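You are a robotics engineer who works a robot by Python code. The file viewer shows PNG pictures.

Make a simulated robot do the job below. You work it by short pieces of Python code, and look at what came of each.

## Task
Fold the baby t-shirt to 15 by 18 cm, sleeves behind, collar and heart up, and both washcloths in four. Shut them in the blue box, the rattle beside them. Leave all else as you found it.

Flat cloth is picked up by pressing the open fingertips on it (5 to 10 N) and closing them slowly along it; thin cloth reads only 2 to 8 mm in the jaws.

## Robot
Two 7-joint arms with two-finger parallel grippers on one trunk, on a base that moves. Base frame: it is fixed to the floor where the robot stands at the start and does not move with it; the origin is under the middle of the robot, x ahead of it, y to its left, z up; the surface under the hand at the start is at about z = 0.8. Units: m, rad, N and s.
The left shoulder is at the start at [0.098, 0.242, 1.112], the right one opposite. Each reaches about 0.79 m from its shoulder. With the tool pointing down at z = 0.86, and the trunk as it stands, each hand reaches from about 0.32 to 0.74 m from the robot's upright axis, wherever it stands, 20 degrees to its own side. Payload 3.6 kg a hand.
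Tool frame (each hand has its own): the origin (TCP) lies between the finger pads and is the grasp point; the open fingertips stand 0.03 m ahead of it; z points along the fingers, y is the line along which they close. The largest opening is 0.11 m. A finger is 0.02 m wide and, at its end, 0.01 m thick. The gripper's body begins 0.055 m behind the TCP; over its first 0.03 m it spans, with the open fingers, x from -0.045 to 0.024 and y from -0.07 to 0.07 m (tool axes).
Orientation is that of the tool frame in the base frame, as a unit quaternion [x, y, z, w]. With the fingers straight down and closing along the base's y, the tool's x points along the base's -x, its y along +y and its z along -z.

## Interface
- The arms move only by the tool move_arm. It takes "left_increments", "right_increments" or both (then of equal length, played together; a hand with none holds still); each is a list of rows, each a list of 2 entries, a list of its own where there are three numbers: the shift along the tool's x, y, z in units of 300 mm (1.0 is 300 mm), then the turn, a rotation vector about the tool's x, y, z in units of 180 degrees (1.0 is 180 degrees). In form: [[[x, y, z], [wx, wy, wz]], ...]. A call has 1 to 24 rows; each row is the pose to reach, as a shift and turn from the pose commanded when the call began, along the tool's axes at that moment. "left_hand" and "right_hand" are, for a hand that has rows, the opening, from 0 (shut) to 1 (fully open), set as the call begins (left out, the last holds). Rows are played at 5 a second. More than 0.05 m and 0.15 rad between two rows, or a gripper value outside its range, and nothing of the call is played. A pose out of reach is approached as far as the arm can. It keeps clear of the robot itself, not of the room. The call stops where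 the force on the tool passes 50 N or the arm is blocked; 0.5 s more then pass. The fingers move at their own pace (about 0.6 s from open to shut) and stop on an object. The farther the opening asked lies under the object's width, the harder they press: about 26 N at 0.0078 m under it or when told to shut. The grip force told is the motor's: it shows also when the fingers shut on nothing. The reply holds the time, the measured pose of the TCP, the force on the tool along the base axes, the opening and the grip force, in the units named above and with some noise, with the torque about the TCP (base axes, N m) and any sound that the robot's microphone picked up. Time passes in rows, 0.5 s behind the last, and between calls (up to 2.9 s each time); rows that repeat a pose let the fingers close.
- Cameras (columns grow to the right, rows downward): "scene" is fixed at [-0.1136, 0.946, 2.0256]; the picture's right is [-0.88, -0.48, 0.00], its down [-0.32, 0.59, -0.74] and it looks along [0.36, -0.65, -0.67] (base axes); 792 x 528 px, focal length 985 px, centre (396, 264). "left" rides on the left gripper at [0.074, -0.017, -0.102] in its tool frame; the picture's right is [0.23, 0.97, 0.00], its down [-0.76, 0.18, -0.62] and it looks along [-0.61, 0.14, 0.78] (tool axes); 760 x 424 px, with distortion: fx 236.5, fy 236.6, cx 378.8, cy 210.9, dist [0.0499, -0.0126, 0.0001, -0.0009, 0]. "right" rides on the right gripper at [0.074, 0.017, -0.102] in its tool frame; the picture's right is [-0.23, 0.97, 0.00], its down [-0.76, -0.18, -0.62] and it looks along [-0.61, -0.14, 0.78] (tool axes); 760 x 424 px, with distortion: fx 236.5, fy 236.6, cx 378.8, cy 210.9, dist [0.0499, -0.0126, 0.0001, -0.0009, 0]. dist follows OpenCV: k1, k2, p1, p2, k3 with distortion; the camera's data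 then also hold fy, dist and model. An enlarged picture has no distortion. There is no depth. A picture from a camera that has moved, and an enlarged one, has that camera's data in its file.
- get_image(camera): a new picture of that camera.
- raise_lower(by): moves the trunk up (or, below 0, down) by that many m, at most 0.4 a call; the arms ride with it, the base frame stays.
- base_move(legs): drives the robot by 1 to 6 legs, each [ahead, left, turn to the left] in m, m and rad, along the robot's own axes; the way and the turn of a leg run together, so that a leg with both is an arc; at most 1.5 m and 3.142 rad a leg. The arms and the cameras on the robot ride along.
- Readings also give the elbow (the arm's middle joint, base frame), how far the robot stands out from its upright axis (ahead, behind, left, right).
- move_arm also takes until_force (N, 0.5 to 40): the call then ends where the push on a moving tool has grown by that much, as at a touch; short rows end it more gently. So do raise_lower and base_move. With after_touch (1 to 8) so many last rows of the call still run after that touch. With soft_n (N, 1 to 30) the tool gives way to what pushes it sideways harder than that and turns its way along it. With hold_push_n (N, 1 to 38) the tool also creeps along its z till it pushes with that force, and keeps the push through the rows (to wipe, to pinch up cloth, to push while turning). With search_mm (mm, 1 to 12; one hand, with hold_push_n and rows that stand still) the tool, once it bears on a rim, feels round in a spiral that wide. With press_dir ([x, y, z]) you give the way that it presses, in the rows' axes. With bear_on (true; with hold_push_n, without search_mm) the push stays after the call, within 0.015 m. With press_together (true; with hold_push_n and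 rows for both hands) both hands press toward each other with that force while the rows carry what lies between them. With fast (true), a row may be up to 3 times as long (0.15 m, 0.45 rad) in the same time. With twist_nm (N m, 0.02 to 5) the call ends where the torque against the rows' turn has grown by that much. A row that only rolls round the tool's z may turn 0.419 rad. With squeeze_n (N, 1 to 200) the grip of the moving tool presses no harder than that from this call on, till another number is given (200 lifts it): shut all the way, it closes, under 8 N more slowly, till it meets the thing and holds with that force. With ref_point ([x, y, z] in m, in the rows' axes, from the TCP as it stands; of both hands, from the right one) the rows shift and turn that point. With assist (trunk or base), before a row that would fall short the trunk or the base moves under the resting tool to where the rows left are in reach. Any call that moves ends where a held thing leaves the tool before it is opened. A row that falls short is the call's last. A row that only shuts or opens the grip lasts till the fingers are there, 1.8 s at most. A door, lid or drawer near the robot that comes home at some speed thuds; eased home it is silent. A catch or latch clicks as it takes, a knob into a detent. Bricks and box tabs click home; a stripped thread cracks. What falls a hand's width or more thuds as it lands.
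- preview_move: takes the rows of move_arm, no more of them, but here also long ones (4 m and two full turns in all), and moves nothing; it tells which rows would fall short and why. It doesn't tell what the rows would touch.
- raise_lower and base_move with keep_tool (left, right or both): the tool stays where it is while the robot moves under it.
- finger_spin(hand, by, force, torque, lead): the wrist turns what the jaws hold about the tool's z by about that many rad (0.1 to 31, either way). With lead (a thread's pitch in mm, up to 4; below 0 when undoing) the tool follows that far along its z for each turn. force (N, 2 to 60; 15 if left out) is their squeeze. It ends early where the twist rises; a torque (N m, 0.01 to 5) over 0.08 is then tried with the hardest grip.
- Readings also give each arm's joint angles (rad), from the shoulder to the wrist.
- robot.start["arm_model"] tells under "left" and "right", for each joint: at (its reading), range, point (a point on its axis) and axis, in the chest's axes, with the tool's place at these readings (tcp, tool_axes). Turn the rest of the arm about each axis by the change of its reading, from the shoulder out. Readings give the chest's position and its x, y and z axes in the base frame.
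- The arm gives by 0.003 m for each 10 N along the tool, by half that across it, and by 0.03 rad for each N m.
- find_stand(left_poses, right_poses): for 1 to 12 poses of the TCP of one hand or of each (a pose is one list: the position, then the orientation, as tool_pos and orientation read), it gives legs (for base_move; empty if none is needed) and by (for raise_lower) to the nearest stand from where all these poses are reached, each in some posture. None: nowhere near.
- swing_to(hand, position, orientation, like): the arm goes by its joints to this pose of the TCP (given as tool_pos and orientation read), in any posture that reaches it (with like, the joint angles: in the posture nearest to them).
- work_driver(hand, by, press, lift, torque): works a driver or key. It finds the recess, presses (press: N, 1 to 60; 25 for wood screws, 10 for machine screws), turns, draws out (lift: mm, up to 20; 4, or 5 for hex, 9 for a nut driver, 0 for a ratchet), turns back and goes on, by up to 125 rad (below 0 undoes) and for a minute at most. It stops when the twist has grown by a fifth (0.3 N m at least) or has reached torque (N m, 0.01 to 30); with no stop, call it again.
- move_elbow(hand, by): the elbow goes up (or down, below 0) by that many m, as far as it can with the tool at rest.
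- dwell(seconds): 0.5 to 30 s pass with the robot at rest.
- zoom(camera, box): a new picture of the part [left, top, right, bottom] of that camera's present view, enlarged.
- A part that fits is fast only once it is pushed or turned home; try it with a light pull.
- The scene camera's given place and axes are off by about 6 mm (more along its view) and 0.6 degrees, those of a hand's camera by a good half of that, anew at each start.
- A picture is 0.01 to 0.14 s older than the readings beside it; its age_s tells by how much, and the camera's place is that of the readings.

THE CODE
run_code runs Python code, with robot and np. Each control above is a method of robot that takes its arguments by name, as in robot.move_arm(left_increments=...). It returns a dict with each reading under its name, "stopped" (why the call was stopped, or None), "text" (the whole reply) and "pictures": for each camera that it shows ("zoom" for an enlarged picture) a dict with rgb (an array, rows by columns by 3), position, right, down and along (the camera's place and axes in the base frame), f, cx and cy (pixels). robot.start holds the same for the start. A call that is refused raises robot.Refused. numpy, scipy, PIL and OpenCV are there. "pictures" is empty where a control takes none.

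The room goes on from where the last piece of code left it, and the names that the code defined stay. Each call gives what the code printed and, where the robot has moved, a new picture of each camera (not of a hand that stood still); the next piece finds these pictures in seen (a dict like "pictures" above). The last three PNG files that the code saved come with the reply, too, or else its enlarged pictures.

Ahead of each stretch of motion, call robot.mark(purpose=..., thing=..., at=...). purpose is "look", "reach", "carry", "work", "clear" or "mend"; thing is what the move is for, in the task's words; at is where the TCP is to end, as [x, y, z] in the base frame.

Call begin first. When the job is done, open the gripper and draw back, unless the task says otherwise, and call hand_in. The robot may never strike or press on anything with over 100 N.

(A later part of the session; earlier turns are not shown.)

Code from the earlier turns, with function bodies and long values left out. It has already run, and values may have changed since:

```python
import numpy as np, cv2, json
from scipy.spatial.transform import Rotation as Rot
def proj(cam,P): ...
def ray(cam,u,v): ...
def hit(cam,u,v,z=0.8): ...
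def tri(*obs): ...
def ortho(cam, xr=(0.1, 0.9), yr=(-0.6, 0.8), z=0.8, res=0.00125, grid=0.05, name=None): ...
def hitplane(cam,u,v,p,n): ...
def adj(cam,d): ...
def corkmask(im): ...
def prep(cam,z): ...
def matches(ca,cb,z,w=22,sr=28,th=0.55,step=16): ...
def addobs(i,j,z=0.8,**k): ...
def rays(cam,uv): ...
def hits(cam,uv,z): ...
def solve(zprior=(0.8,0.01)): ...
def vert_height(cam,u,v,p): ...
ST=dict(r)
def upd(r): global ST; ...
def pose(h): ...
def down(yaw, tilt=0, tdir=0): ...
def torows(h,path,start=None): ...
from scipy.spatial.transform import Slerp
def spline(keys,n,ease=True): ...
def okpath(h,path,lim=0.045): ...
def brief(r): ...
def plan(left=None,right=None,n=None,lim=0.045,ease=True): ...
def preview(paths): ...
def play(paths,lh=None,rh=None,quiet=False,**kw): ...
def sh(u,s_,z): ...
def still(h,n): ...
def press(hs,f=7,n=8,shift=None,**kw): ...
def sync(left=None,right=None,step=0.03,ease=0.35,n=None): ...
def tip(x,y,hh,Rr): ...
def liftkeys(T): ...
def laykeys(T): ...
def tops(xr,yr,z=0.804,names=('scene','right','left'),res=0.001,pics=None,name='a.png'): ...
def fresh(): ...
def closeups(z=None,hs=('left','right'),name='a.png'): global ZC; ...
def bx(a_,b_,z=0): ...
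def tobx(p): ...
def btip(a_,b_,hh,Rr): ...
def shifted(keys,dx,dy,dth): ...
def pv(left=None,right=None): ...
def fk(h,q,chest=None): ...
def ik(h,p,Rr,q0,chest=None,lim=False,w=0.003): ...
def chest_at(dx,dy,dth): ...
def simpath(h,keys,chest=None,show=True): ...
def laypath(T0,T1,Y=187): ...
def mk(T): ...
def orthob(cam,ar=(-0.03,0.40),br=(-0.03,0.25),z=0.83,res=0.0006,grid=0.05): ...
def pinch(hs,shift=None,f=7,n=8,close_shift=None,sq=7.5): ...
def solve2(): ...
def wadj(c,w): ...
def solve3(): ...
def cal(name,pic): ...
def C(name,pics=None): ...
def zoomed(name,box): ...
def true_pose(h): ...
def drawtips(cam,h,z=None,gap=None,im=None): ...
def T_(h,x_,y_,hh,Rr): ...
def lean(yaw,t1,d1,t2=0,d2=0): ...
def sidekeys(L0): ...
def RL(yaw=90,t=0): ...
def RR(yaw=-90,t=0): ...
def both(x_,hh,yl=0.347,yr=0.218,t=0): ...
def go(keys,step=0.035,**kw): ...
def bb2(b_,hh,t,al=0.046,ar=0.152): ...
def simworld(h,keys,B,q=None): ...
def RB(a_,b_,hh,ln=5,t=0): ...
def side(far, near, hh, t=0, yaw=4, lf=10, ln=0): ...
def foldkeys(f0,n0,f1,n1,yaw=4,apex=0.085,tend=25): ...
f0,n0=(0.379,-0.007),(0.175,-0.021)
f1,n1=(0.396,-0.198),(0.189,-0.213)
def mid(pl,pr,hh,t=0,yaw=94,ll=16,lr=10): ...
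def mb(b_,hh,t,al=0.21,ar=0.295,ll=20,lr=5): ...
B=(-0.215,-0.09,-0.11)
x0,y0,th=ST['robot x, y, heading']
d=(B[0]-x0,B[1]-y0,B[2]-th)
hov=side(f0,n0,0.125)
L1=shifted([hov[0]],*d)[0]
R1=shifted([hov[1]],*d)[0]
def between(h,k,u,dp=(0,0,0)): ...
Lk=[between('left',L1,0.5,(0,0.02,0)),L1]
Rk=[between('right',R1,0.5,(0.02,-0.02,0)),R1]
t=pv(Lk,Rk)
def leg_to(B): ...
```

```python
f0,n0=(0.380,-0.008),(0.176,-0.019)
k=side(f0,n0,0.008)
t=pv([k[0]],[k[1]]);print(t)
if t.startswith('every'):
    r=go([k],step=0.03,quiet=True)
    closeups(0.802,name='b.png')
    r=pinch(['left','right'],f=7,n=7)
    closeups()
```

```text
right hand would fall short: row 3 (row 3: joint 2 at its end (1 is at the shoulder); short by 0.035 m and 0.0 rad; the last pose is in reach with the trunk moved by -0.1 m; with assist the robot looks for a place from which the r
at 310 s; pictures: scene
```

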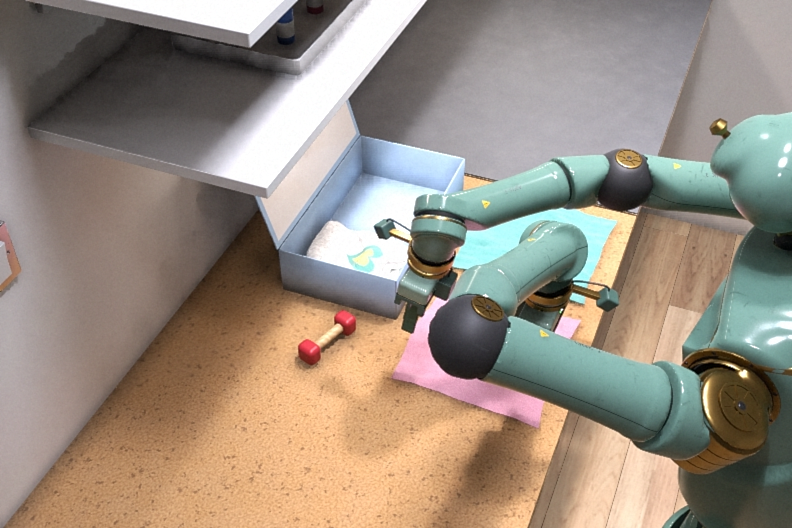

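```python
f1,n1=(0.397,-0.197),(0.193,-0.213)
def foldkeys(f0,n0,f1,n1,yaw=4,apex=0.085,tend=25,lf=10,ln=0):
    f0,n0,f1,n1=map(np.array,(f0,n0,f1,n1));ks=[]
    for u,hh,t in[(0.04,0.025,-2),(0.22,0.066,-2),(0.5,apex,4),(0.78,0.058,15),(1.0,0.016,tend)]:
        ks.append(side(f0+(f1-f0)*u,n0+(n1-n0)*u,hh,t,yaw,lf,ln))
    return ks
for lf,ln in[(16,0),(20,4),(24,6)]:
    keys=[side(f0,n0,0.0,lf=lf,ln=ln)]+foldkeys(f0,n0,f1,n1,lf=lf,ln=ln)
    print(lf,pv([keys[0][0]],[keys[0][1]]),'|',pv([k[0] for k in keys],[k[1] for k in keys]))
keys=[side(f0,n0,0.0)]+foldkeys(f0,n0,f1,n1)
pl=lambda k:list(map(float,k[0]))+list(map(float,k[1].as_quat()))
print(robot.find_stand(left_poses=[pl(k[0]) for k in keys],right_poses=[pl(k[1]) for k in keys])['text'])
print(ST['chest position'],ST['chest axes'],ST['trunk travel left (down, up)'])
```

```text
16 every row is in reach | every row is in reach
20 every row is in reach | every row is in reach
24 every row is in reach | every row is in reach
legs: [[0.15, -0.15, 0.0], [0.0, 0.0, 0.524]]
by: 0.1
[-0.1379, -0.1018, 1.1152] [[0.9692, -0.1125, -0.219], [0.1153, 0.9933, -0.0001], [0.2176, -0.0252, 0.9757]] [-0.229, 0.535]
at 310 s; pictures: scene
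```

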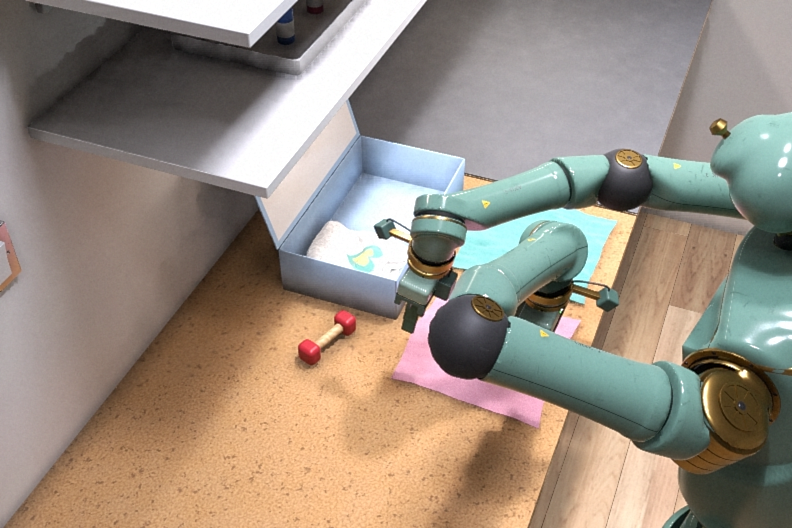

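```python
LF,LN=18,5
k=side((0.381,-0.008),(0.175,-0.019),0.010,lf=LF,ln=LN)
kk=[k,side(f0,n0,-0.002,lf=LF,ln=LN)]+foldkeys(f0,n0,f1,n1,lf=LF,ln=LN)
t=pv([a[0] for a in kk],[a[1] for a in kk]);print(t)
if t.startswith('every'):
    r=go([k],step=0.03,quiet=True)
    closeups(0.802,name='b.png')
    r=pinch(['left','right'],f=7,n=7)
    closeups()
```

```text
every row is in reach
t 313.3 stopped None
  left [ 0.173  -0.0151  0.8299] [-0.034  0.998  0.002  0.043] F [0.3, 0.7, 6.7] gap 0.0286 grip 0.0 elb [0.203, 0.2329, 1.1578] q [2.012, 0.508, -2.155, 2.278, 1.686, -1.319, 2.347]
  right [ 0.3749 -0.0111  0.8317] [ 0.987  0.035  0.155 -0.005] F [-0.9, -1.3, 7.0] gap 0.0284 grip 0.0 elb [0.1459, -0.243, 1.0662] q [1.648, -0.351, -1.745, 0.782, -2.264, 1.443, 0.616]
  > left joints allow a turn about the tool's z of: [5.411, -0.524]
  > right joints allow a turn about the tool's z of: [2.618, -3.665]
t 316.5 stopped None
  left [ 0.1734 -0.0151  0.8299] [-0.032  0.999  0.003  0.044] F [0.8, 1.1, 7.3] gap 0.0081 grip 10.1 elb [0.204, 0.2332, 1.158] q [2.012, 0.506, -2.157, 2.274, 1.688, -1.321, 2.344]
  right [ 0.3745 -0.0109  0.8321] [ 0.987  0.036  0.157 -0.006] F [-2.0, -0.2, 7.8] gap 0.0025 grip 8.1 elb [0.1469, -0.2441, 1.066] q [1.649, -0.347, -1.747, 0.794, -2.265, 1.44, 0.625]
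  > left joints allow a turn about the tool's z of: [5.411, -0.524]
  > right joints allow a turn about the tool's z of: [2.618, -3.665]
at 317 s; pictures: scene, right, left, b.png, a.png
```

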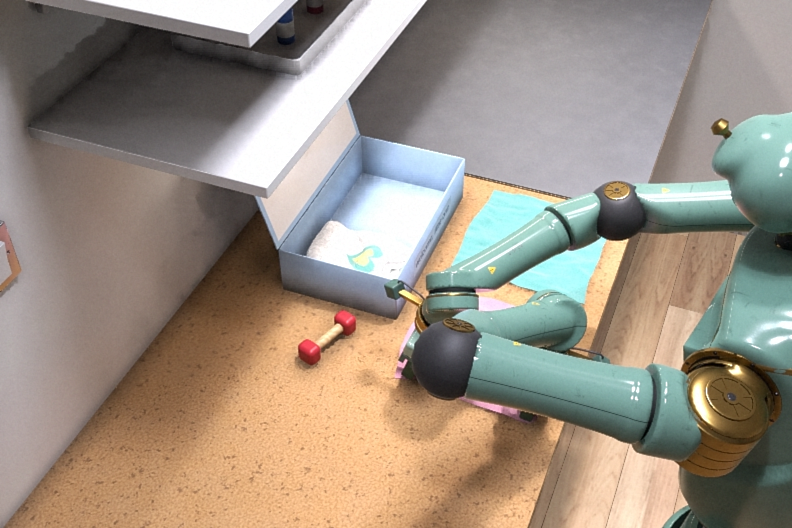

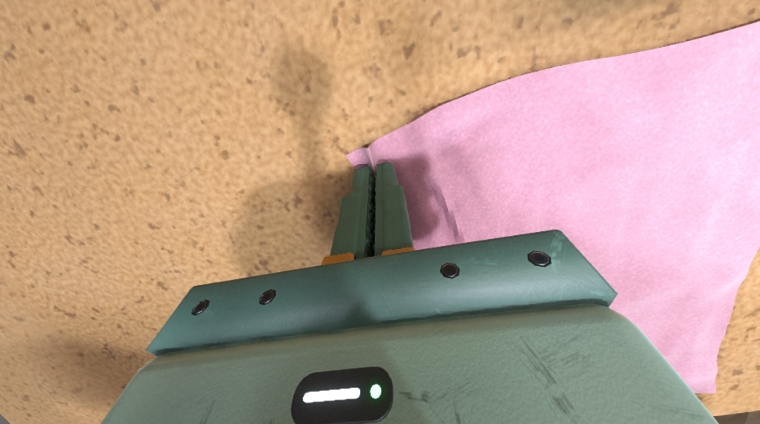

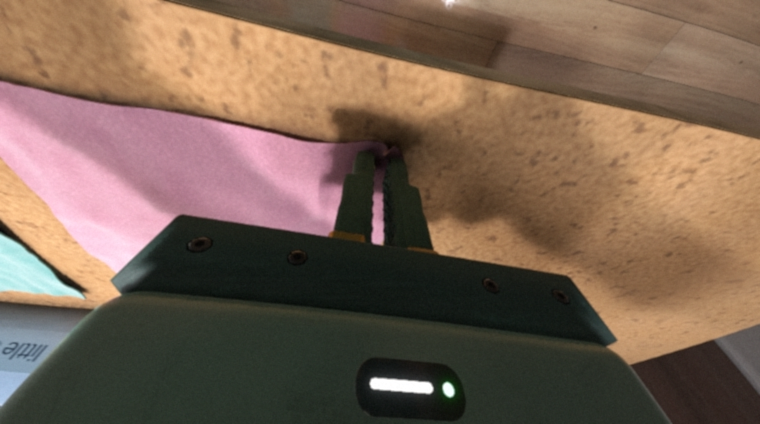

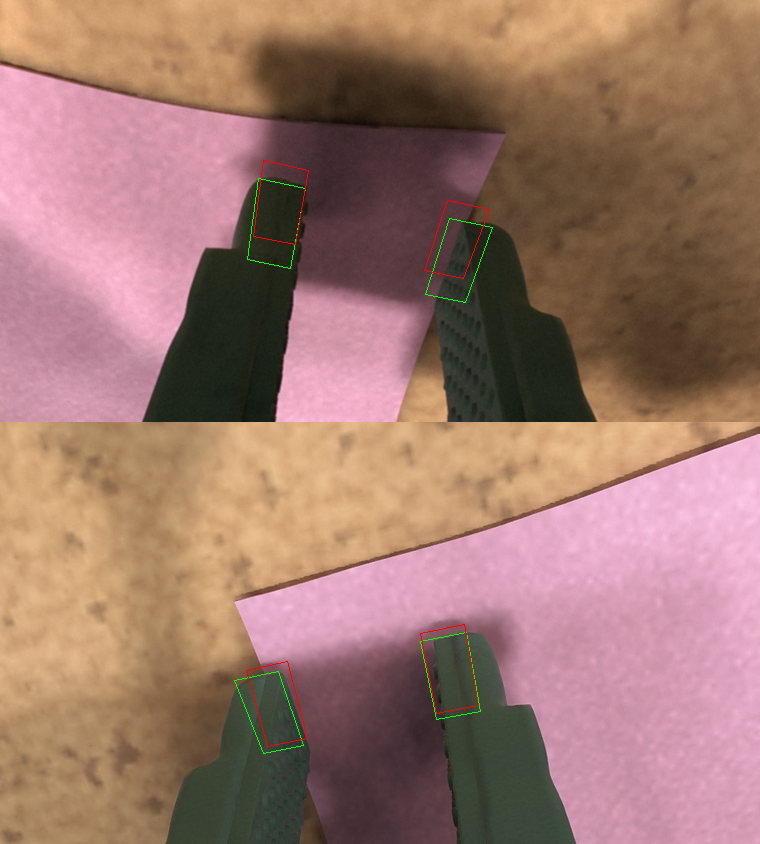

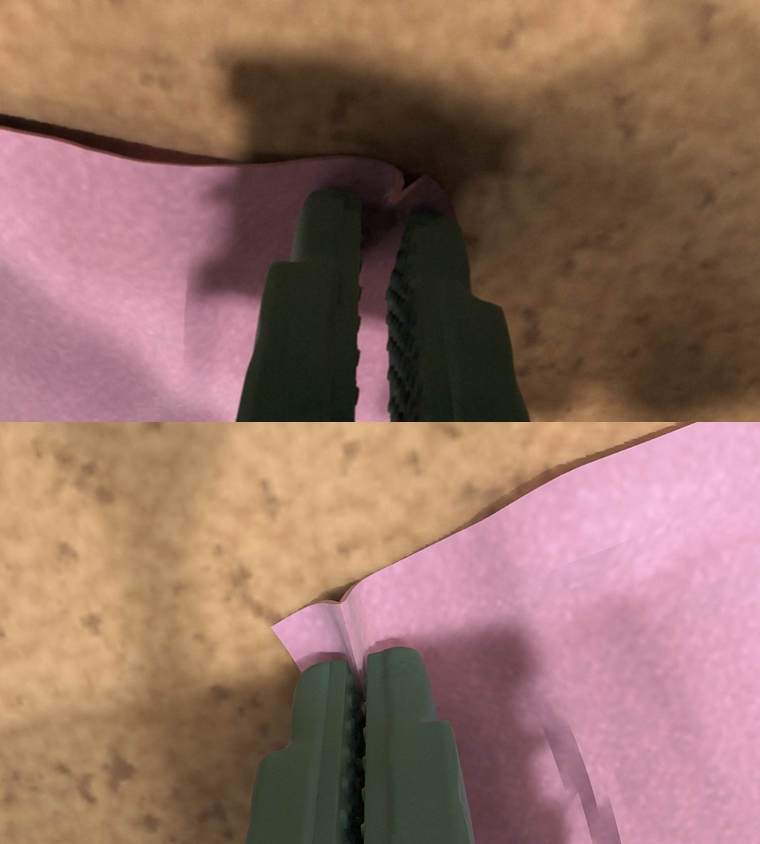

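```python
P=fresh();tops((0.10,0.48),(-0.32,0.08),z=0.802,pics=P,res=0.0008)
for h in('left','right'):
    p,R_=true_pose(h);print(h,p+R_.apply([0,0,0.03]))
```

```text
left [ 0.1769 -0.0193  0.8004]
right [ 0.3834 -0.0073  0.8034]
at 317 s; pictures: a.png
```

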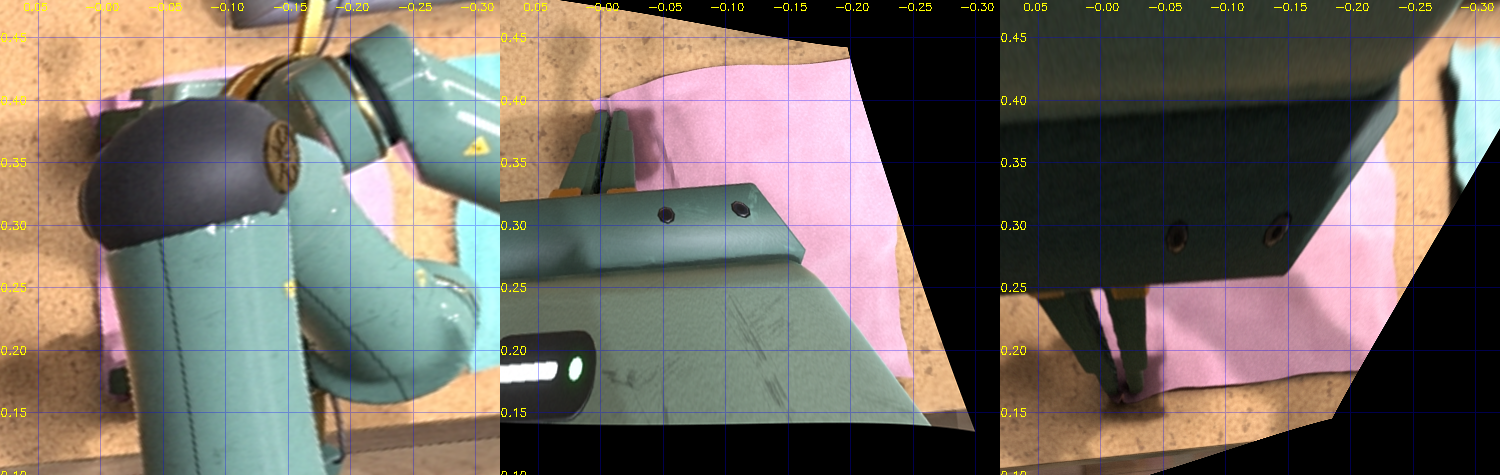

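```python
f0,n0=(0.383,-0.007),(0.177,-0.019);f1,n1=(0.409,-0.196),(0.204,-0.215)
FK=foldkeys(f0,n0,f1,n1,yaw=5,lf=LF,ln=LN)
t=pv([a[0] for a in FK],[a[1] for a in FK]);print(t)
if t.startswith('every'):
    robot.mark(purpose='work',thing='pink washcloth, first fold',at=list(map(float,FK[-1][1][0])))
    paths=sync([a[0] for a in FK],[a[1] for a in FK],step=0.02);n=len(paths['left']);print(n)
    m=int(n*0.42)
    r=play({h:p[:m] for h,p in paths.items()},lh=0,rh=0,squeeze_n=18)
    closeups()
```

```text
every row is in reach
20
t 317.4 stopped stopped in row 3 (left hand): the held thing left the tool; the commanded pose is now the measured one
  left [ 0.1744 -0.0218  0.8527] [-0.046  0.998 -0.014  0.044] F [0.2, 0.3, 0.7] gap 0.0 grip 20.2 elb [0.1991, 0.2382, 1.1731] q [2.065, 0.524, -2.119, 2.3, 1.74, -1.312, 2.356]
  right [ 0.3763 -0.0183  0.8516] [0.987 0.042 0.155 0.01 ] F [-0.3, -0.2, 0.4] gap 0.0022 grip 15.2 elb [0.15, -0.2487, 1.0799] q [1.702, -0.333, -1.754, 0.827, -2.251, 1.496, 0.599]
  > left joints allow a turn about the tool's z of: [5.411, -0.698]
  > right joints allow a turn about the tool's z of: [2.618, -3.665]
  > stopped in row 3 (left hand): the held thing left the tool; the commanded pose is now the measured one
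at 317 s; pictures: scene, right, left, a.png
```

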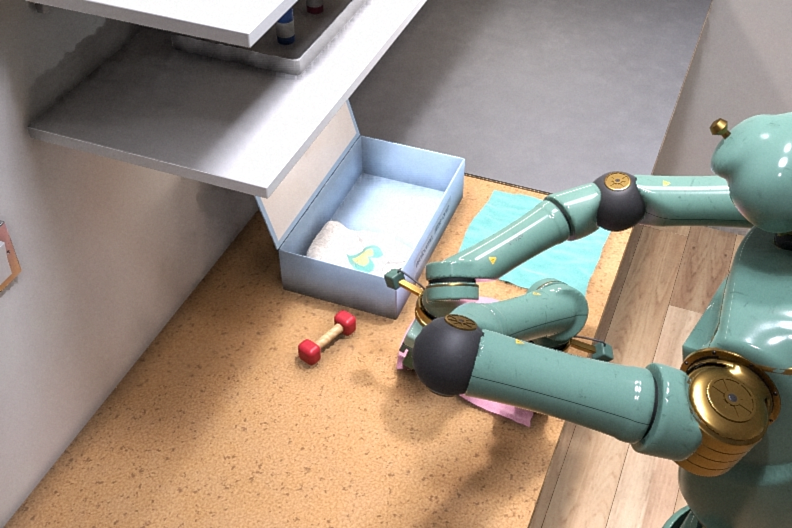

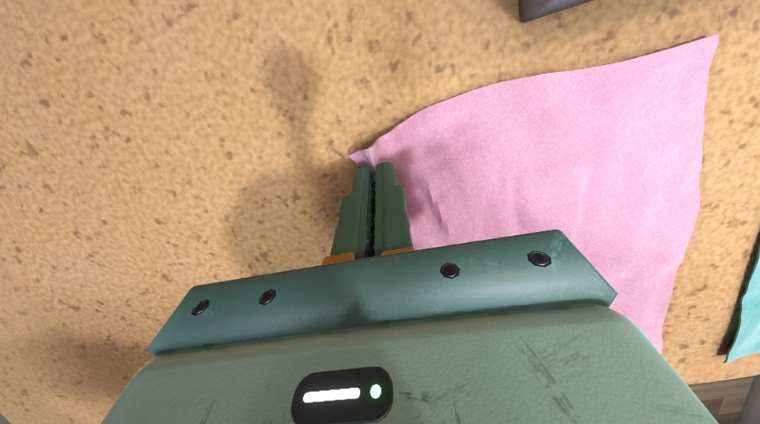

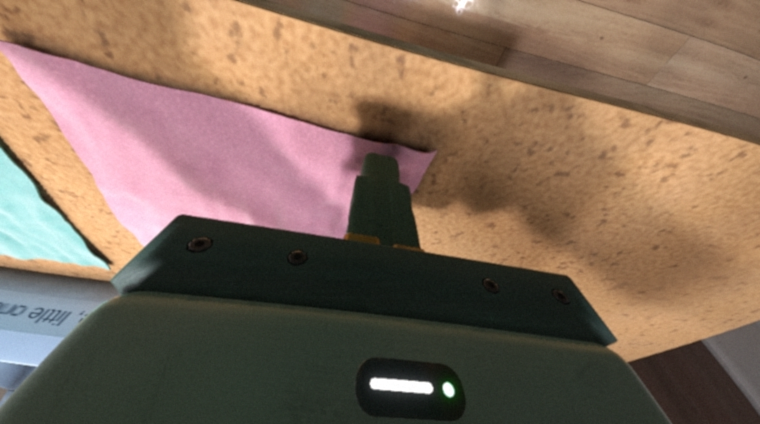

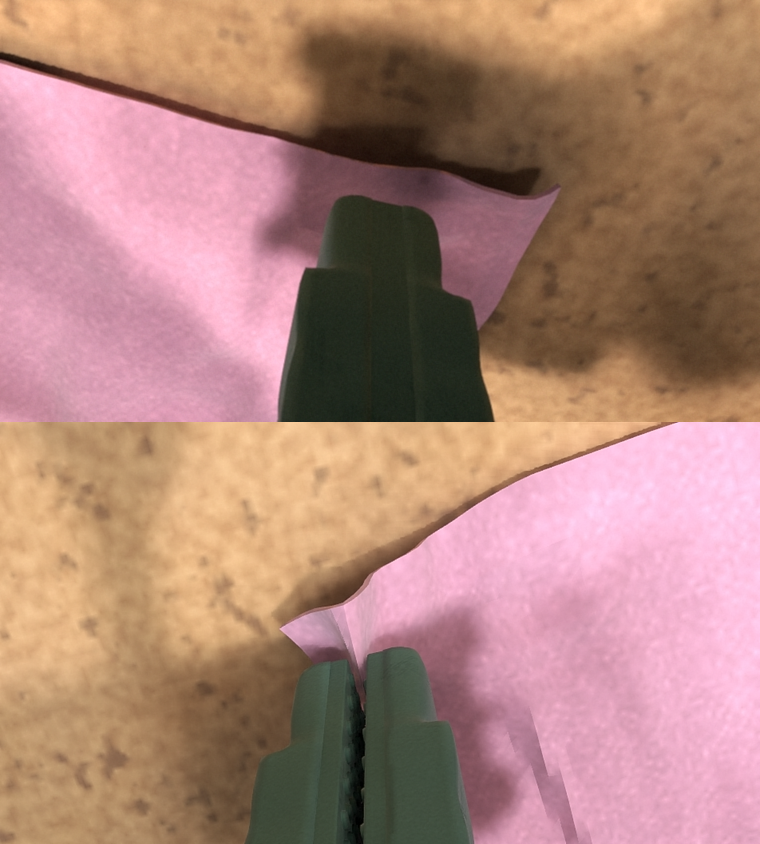

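```python
cl=C('left');cr=C('right')
print('near-left corner',hit(ZC['left'],560,186,0.805),'edge',hit(ZC['left'],480,328,0.802),'near edge',hit(ZC['left'],280,140,0.802))
print('near-right',hit(cl,0,43,0.802),'far-right',hit(cr,718,36,0.802))
tops((0.10,0.48),(-0.32,0.08),z=0.802,res=0.0008)
```

```text
near-left corner [0.1613 0.0095 0.805 ] edge [0.2053 0.0107 0.802 ] near edge [ 0.1733 -0.0495  0.802 ]
near-right [ 0.1883 -0.2415  0.802 ] far-right [ 0.4353 -0.2178  0.802 ]
at 317 s; pictures: a.png
```

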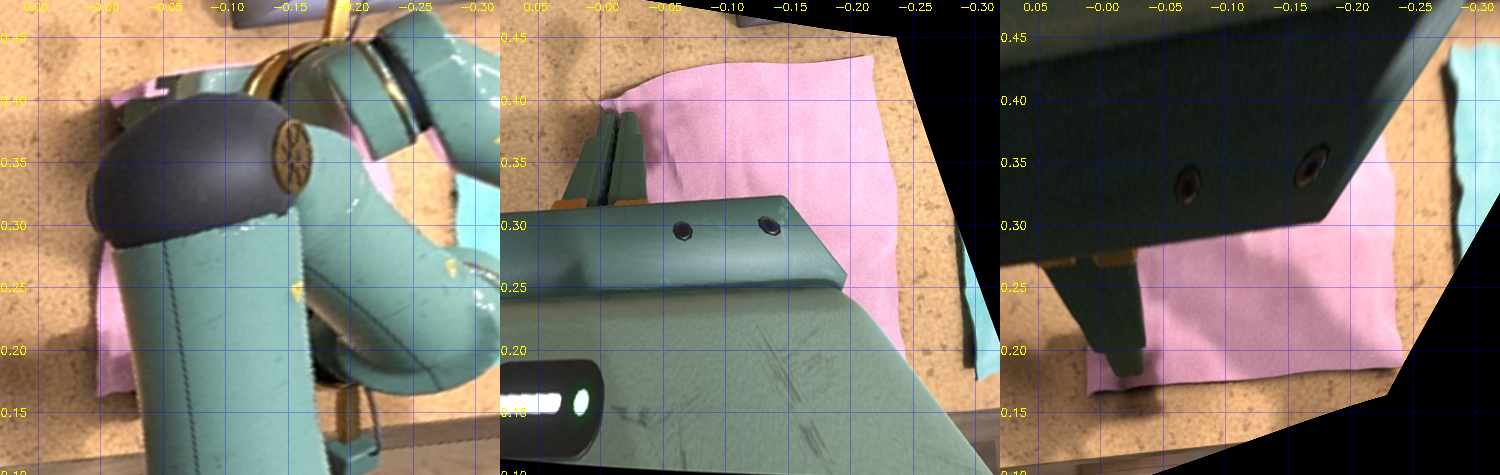

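```python
robot.mark(purpose='mend',thing='pink washcloth, near corner',at=[0.188,-0.010,0.83])
k=side(f0,(0.189,-0.014),0.007,lf=LF,ln=LN)[0]
r=play(sync([k],None,step=0.02,n=3),lh=0.034,quiet=True)
r=pinch(['left'],f=6.5,n=6)
if ST['left_finger_gap']>0.005:
    r=upd(robot.move_arm(left_increments=still('left',4),left_hand=0.0,hold_push_n=5,squeeze_n=18));brief(r)
closeups()
```

```text
t 319.6 stopped None
  left [ 0.1861 -0.0101  0.8296] [-0.037  0.998  0.     0.045] F [-0.7, 1.0, 7.6] gap 0.034 grip 0.1 elb [0.2, 0.242, 1.1569] q [2.012, 0.538, -2.155, 2.248, 1.693, -1.312, 2.292]
  right [ 0.3763 -0.0182  0.852 ] [0.987 0.042 0.155 0.01 ] F [-0.5, -0.2, 0.5] gap 0.0022 grip 15.4 elb [0.1499, -0.2479, 1.0802] q [1.702, -0.335, -1.754, 0.82, -2.25, 1.496, 0.593]
  > left joints allow a turn about the tool's z of: [5.236, -0.698]
t 323.2 stopped None
  left [ 0.1863 -0.0101  0.8296] [-0.036  0.998  0.     0.043] F [-0.6, -0.5, 5.4] gap 0.0027 grip 8.2 elb [0.2, 0.242, 1.1569] q [2.012, 0.539, -2.155, 2.248, 1.695, -1.311, 2.286]
  right [ 0.3766 -0.0183  0.8517] [0.987 0.042 0.155 0.01 ] F [-0.3, -0.3, 0.5] gap 0.0022 grip 15.6 elb [0.1499, -0.2479, 1.0802] q [1.702, -0.335, -1.754, 0.82, -2.25, 1.496, 0.593]
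  > left joints allow a turn about the tool's z of: [5.236, -0.698]
at 323 s; pictures: scene, left, a.png
```

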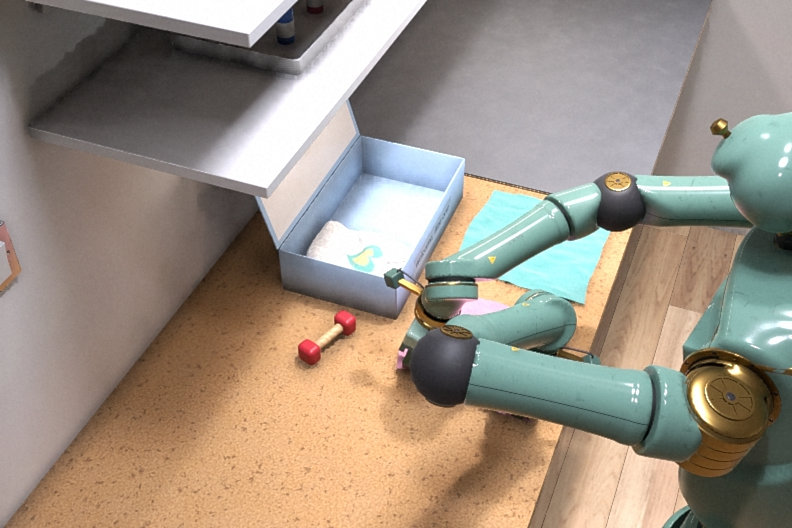

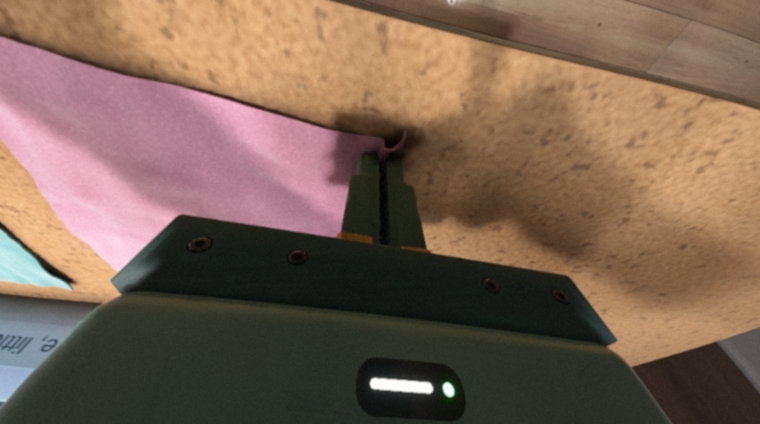

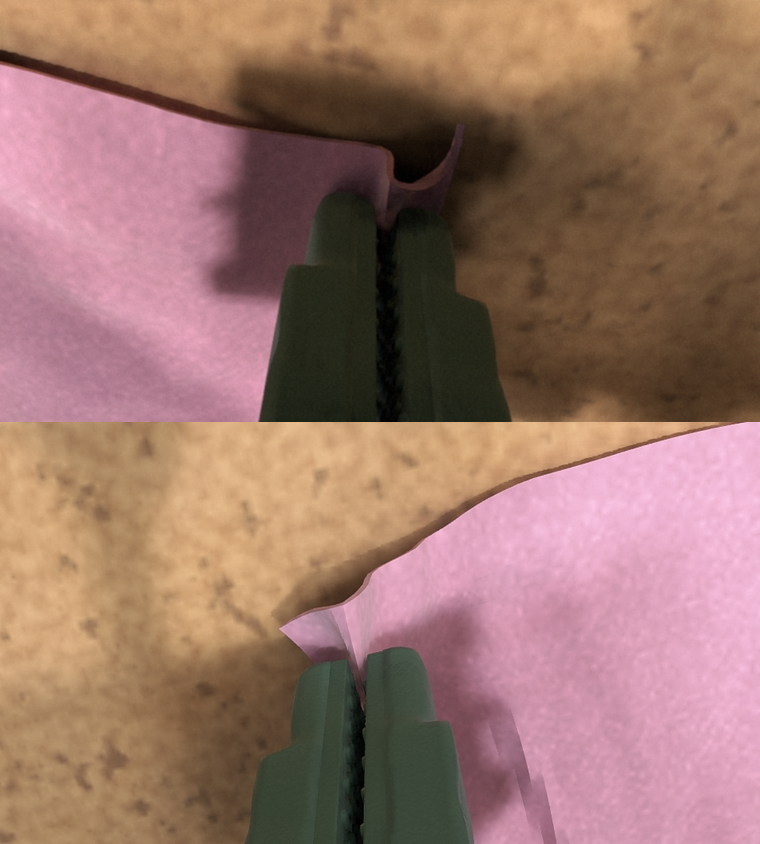

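```python
P=fresh();cl=C('left',P);cr=C('right',P)
print('right edge',hit(cl,0,120,0.802),hit(cl,60,200,0.802),hit(cl,120,265,0.802),'near edge',hit(cl,0,37,0.802))
tops((0.10,0.48),(-0.32,0.08),z=0.802,res=0.0008,pics=P,name='b.png')
f0,n0=(0.386,-0.010),(0.189,-0.014);f1,n1=(0.410,-0.192),(0.210,-0.198)
FK=foldkeys(f0,n0,f1,n1,yaw=5,lf=LF,ln=LN)
FK[0]=(FK[0][0],side((0.386,-0.018),n0,0.028,-2,5,LF,LN)[1])
t=pv([a[0] for a in FK],[a[1] for a in FK]);print(t)
if t.startswith('every'):
    robot.mark(purpose='work',thing='pink washcloth, first fold',at=list(map(float,FK[-1][1][0])))
    paths=sync([a[0] for a in FK],[a[1] for a in FK],step=0.02);n=len(paths['left']);print(n)
    m=int(n*0.55)
    r=play({h:p[:m] for h,p in paths.items()},lh=0,rh=0,squeeze_n=16)
    P=fresh();tops((0.10,0.48),(-0.32,0.08),z=0.802,res=0.0008,pics=P)
```

```text
right edge [ 0.2247 -0.2178  0.802 ] [ 0.2864 -0.2192  0.802 ] [ 0.3706 -0.2129  0.802 ] near edge [ 0.1764 -0.1906  0.802 ]
every row is in reach
19
t 325.7 stopped None
  left [ 0.1967 -0.109   0.9126] [-0.043  0.997  0.045  0.044] F [2.5, 0.5, 0.5] gap 0.0025 grip 14.7 elb [0.201, 0.134, 1.2251] q [2.204, 0.187, -2.009, 1.984, 2.178, -1.435, 2.283]
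  right [ 0.3891 -0.1108  0.9137] [ 0.986  0.037  0.153 -0.05 ] F [-2.4, 0.0, 0.2] gap 0.0024 grip 15.9 elb [0.1658, -0.368, 1.113] q [1.806, 0.054, -1.653, 1.232, -2.183, 1.494, 0.593]
  > left joints allow a turn about the tool's z of: [6.109, -1.571]
  > right joints allow a turn about the tool's z of: [2.618, -3.665]
at 326 s; pictures: scene, right, left, b.png, a.png
```

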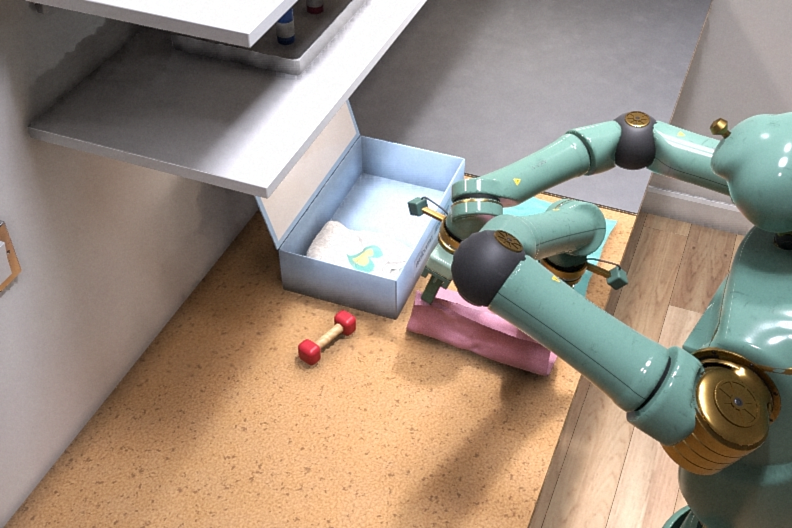

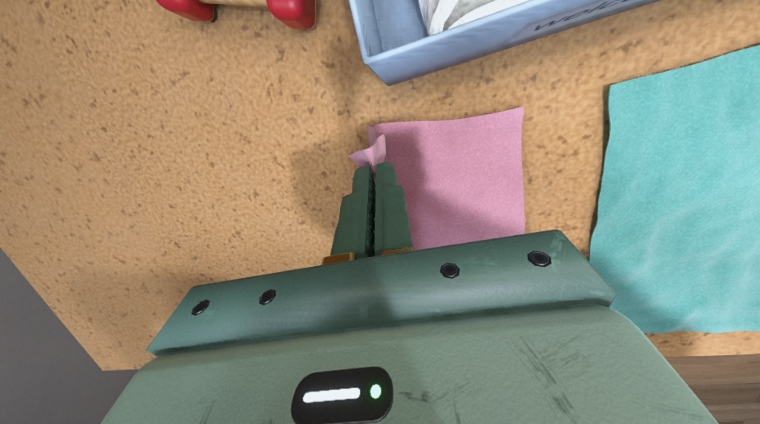

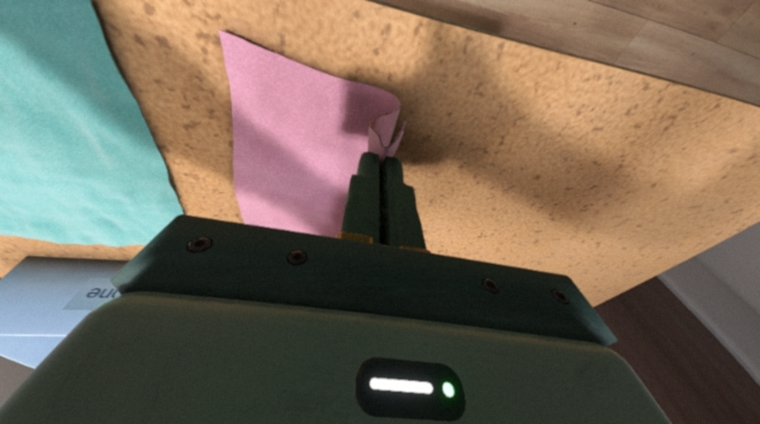

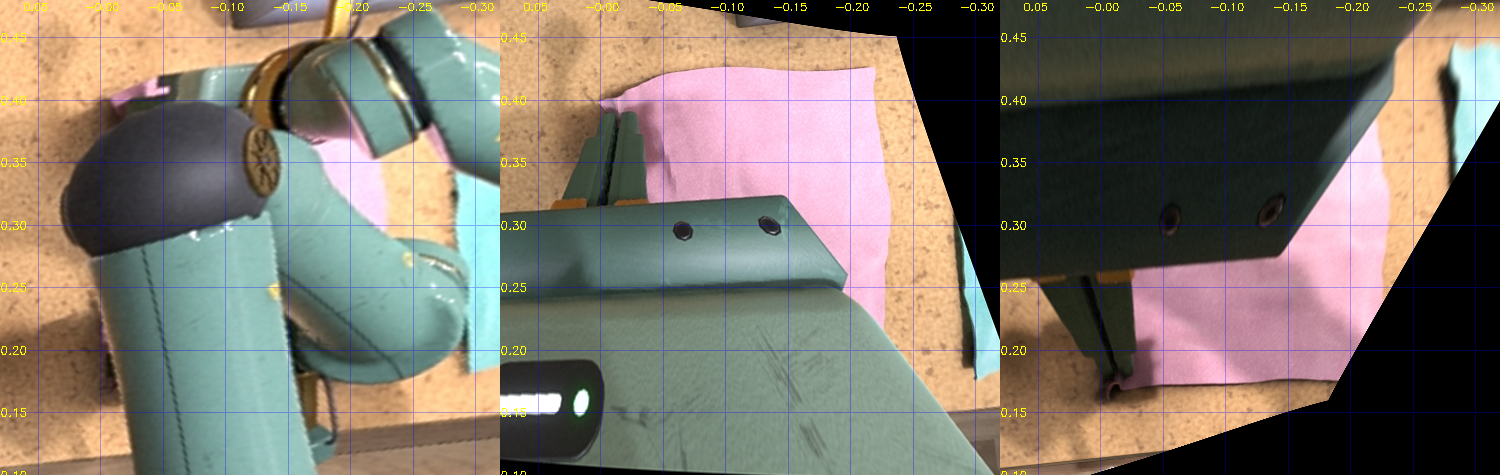

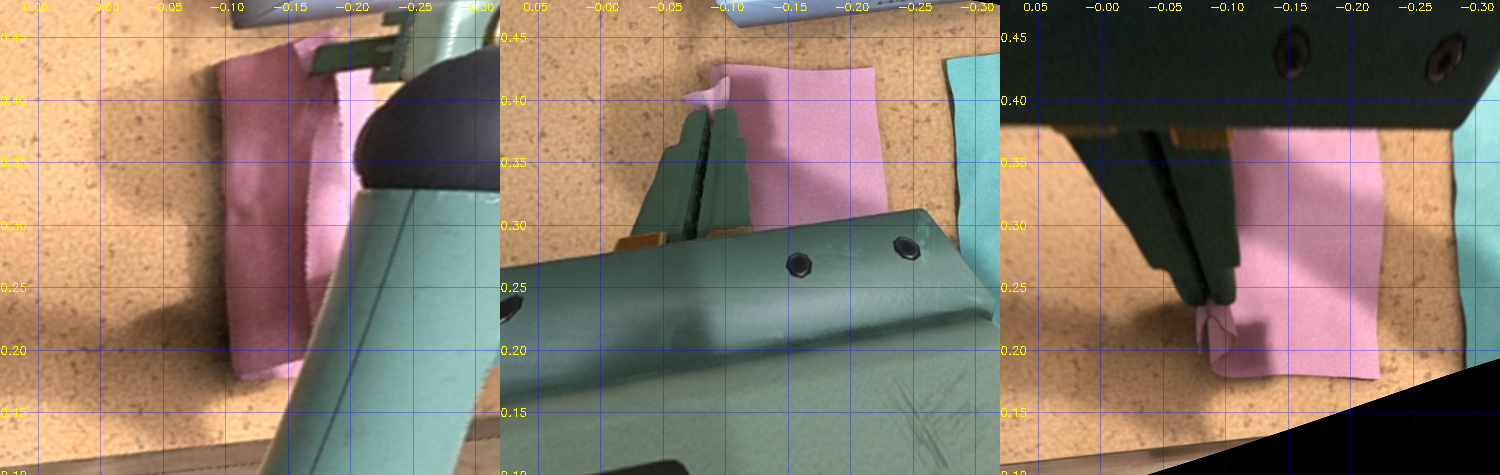

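```python
f1,n1=np.array((0.400,-0.192)),np.array((0.204,-0.190))
ks=[side((0.399,-0.152),(0.203,-0.151),0.058,15,2,LF,LN),side(f1,n1,0.016,25,1,LF,LN)]
t=pv([a[0] for a in ks],[a[1] for a in ks]);print(t)
if t.startswith('every'):
    r=go(ks,step=0.02)
    print(tobx(ST['right_elbow']))
    P=fresh();tops((0.10,0.48),(-0.32,0.0),z=0.803,res=0.0008,pics=P)
    closeups(name='b.png')
```

```text
every row is in reach
t 328.1 stopped None
  left [ 0.2011 -0.1981  0.8437] [0.002 0.976 0.216 0.042] F [2.7, 0.1, 0.4] gap 0.0025 grip 14.7 elb [0.1831, -0.015, 1.1351] q [1.918, -0.304, -2.037, 1.339, 2.393, -1.894, 2.281]
  right [ 0.3924 -0.2077  0.8423] [ 0.965 -0.027  0.151 -0.211] F [-3.3, 0.5, 0.5] gap 0.0024 grip 15.2 elb [0.124, -0.4809, 1.034] q [1.513, 0.433, -1.478, 1.407, -2.087, 1.148, 0.581]
  > left joints allow a turn about the tool's z of: [5.934, -0.873]
  > right joints allow a turn about the tool's z of: [2.793, -3.665]
[ 0.3265 -0.3747  1.034 ]
at 328 s; pictures: scene, right, left, a.png, b.png
```

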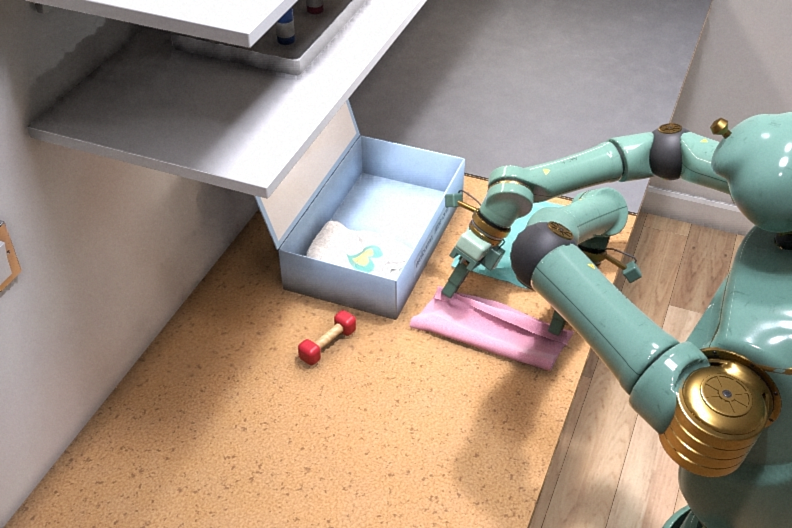

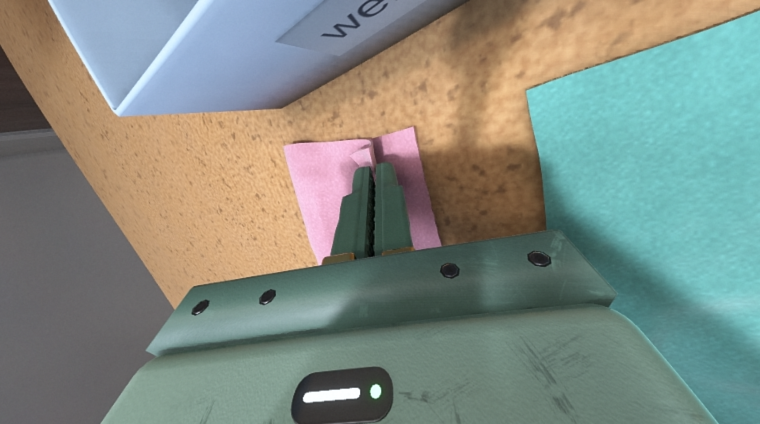

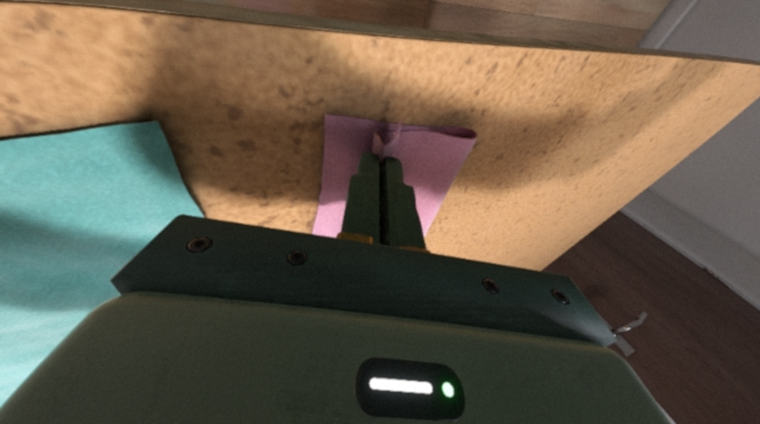

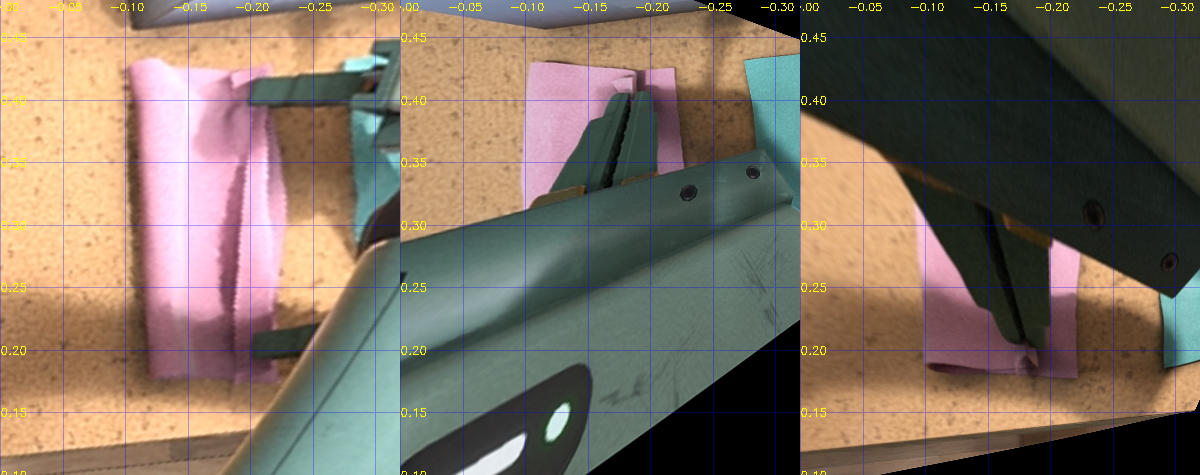

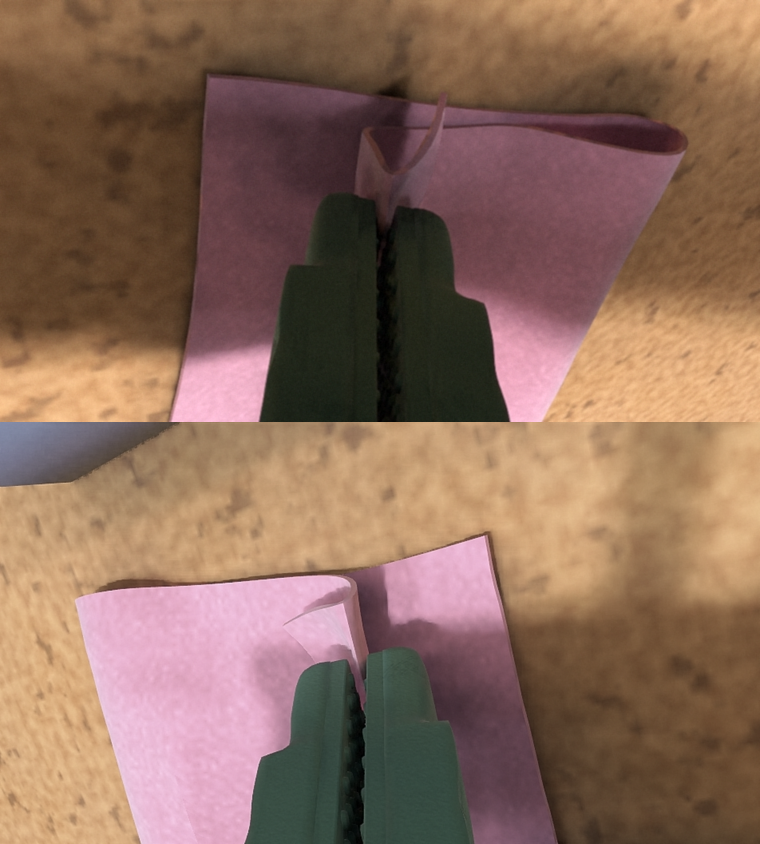

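```python
def pair(c,sep,yaw,hh,ll,lr,t=0):
    # yaw: azimuth from right hand to left hand; ll, lr outward leans
    u=np.array([np.cos(np.radians(yaw)),np.sin(np.radians(yaw))]);c=np.array(c)
    return mid(c+u*sep/2,c-u*sep/2,hh,t,yaw,ll,lr)
k1=side((0.399,-0.197),(0.205,-0.195),0.020,25,1,LF,LN)
k2=side((0.398,-0.222),(0.206,-0.220),0.036,20,1,16,5)
k3=pair((0.302,-0.19),0.165,150,0.075,4,-4,-6)
k4=pair((0.302,-0.168),0.115,118,0.08,13,4)
k5=pair((0.300,-0.162),0.080,91,0.06,19,9)
ks=[k1,k2,k3,k4,k5]
t=pv([a[0] for a in ks],[a[1] for a in ks]);print(t)
if t.startswith('every'):
    robot.mark(purpose='clear',thing='pink washcloth',at=list(map(float,k2[1][0])))
    r=play(sync([k1[0]],[k1[1]],n=3),lh=0.034,rh=0.034,quiet=True)
    robot.mark(purpose='reach',thing='pink washcloth, middle of the strip',at=list(map(float,k5[1][0])))
    r=go(ks[1:],step=0.03)
    P=fresh();tops((0.10,0.48),(-0.32,0.0),z=0.803,res=0.0008,pics=P)
```

```text
every row is in reach
t 333.5 stopped None
  left [ 0.2993 -0.108   0.8882] [ 0.69   0.704 -0.118  0.117] F [0.3, 0.2, 0.5] gap 0.0344 grip 0.0 elb [0.1992, 0.223, 1.0299] q [1.482, 0.483, -1.306, 1.74, 1.911, -1.686, 0.278]
  right [ 0.3017 -0.2093  0.8904] [ 0.712 -0.698 -0.056 -0.056] F [-0.1, -0.2, 0.3] gap 0.0344 grip 0.1 elb [0.134, -0.4759, 1.0658] q [1.628, 0.41, -1.45, 1.595, -2.203, 1.799, 2.046]
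  > left joints allow a turn about the tool's z of: [3.491, -3.491]
  > right joints allow a turn about the tool's z of: [1.222, -5.061]
at 333 s; pictures: scene, right, left, a.png
```

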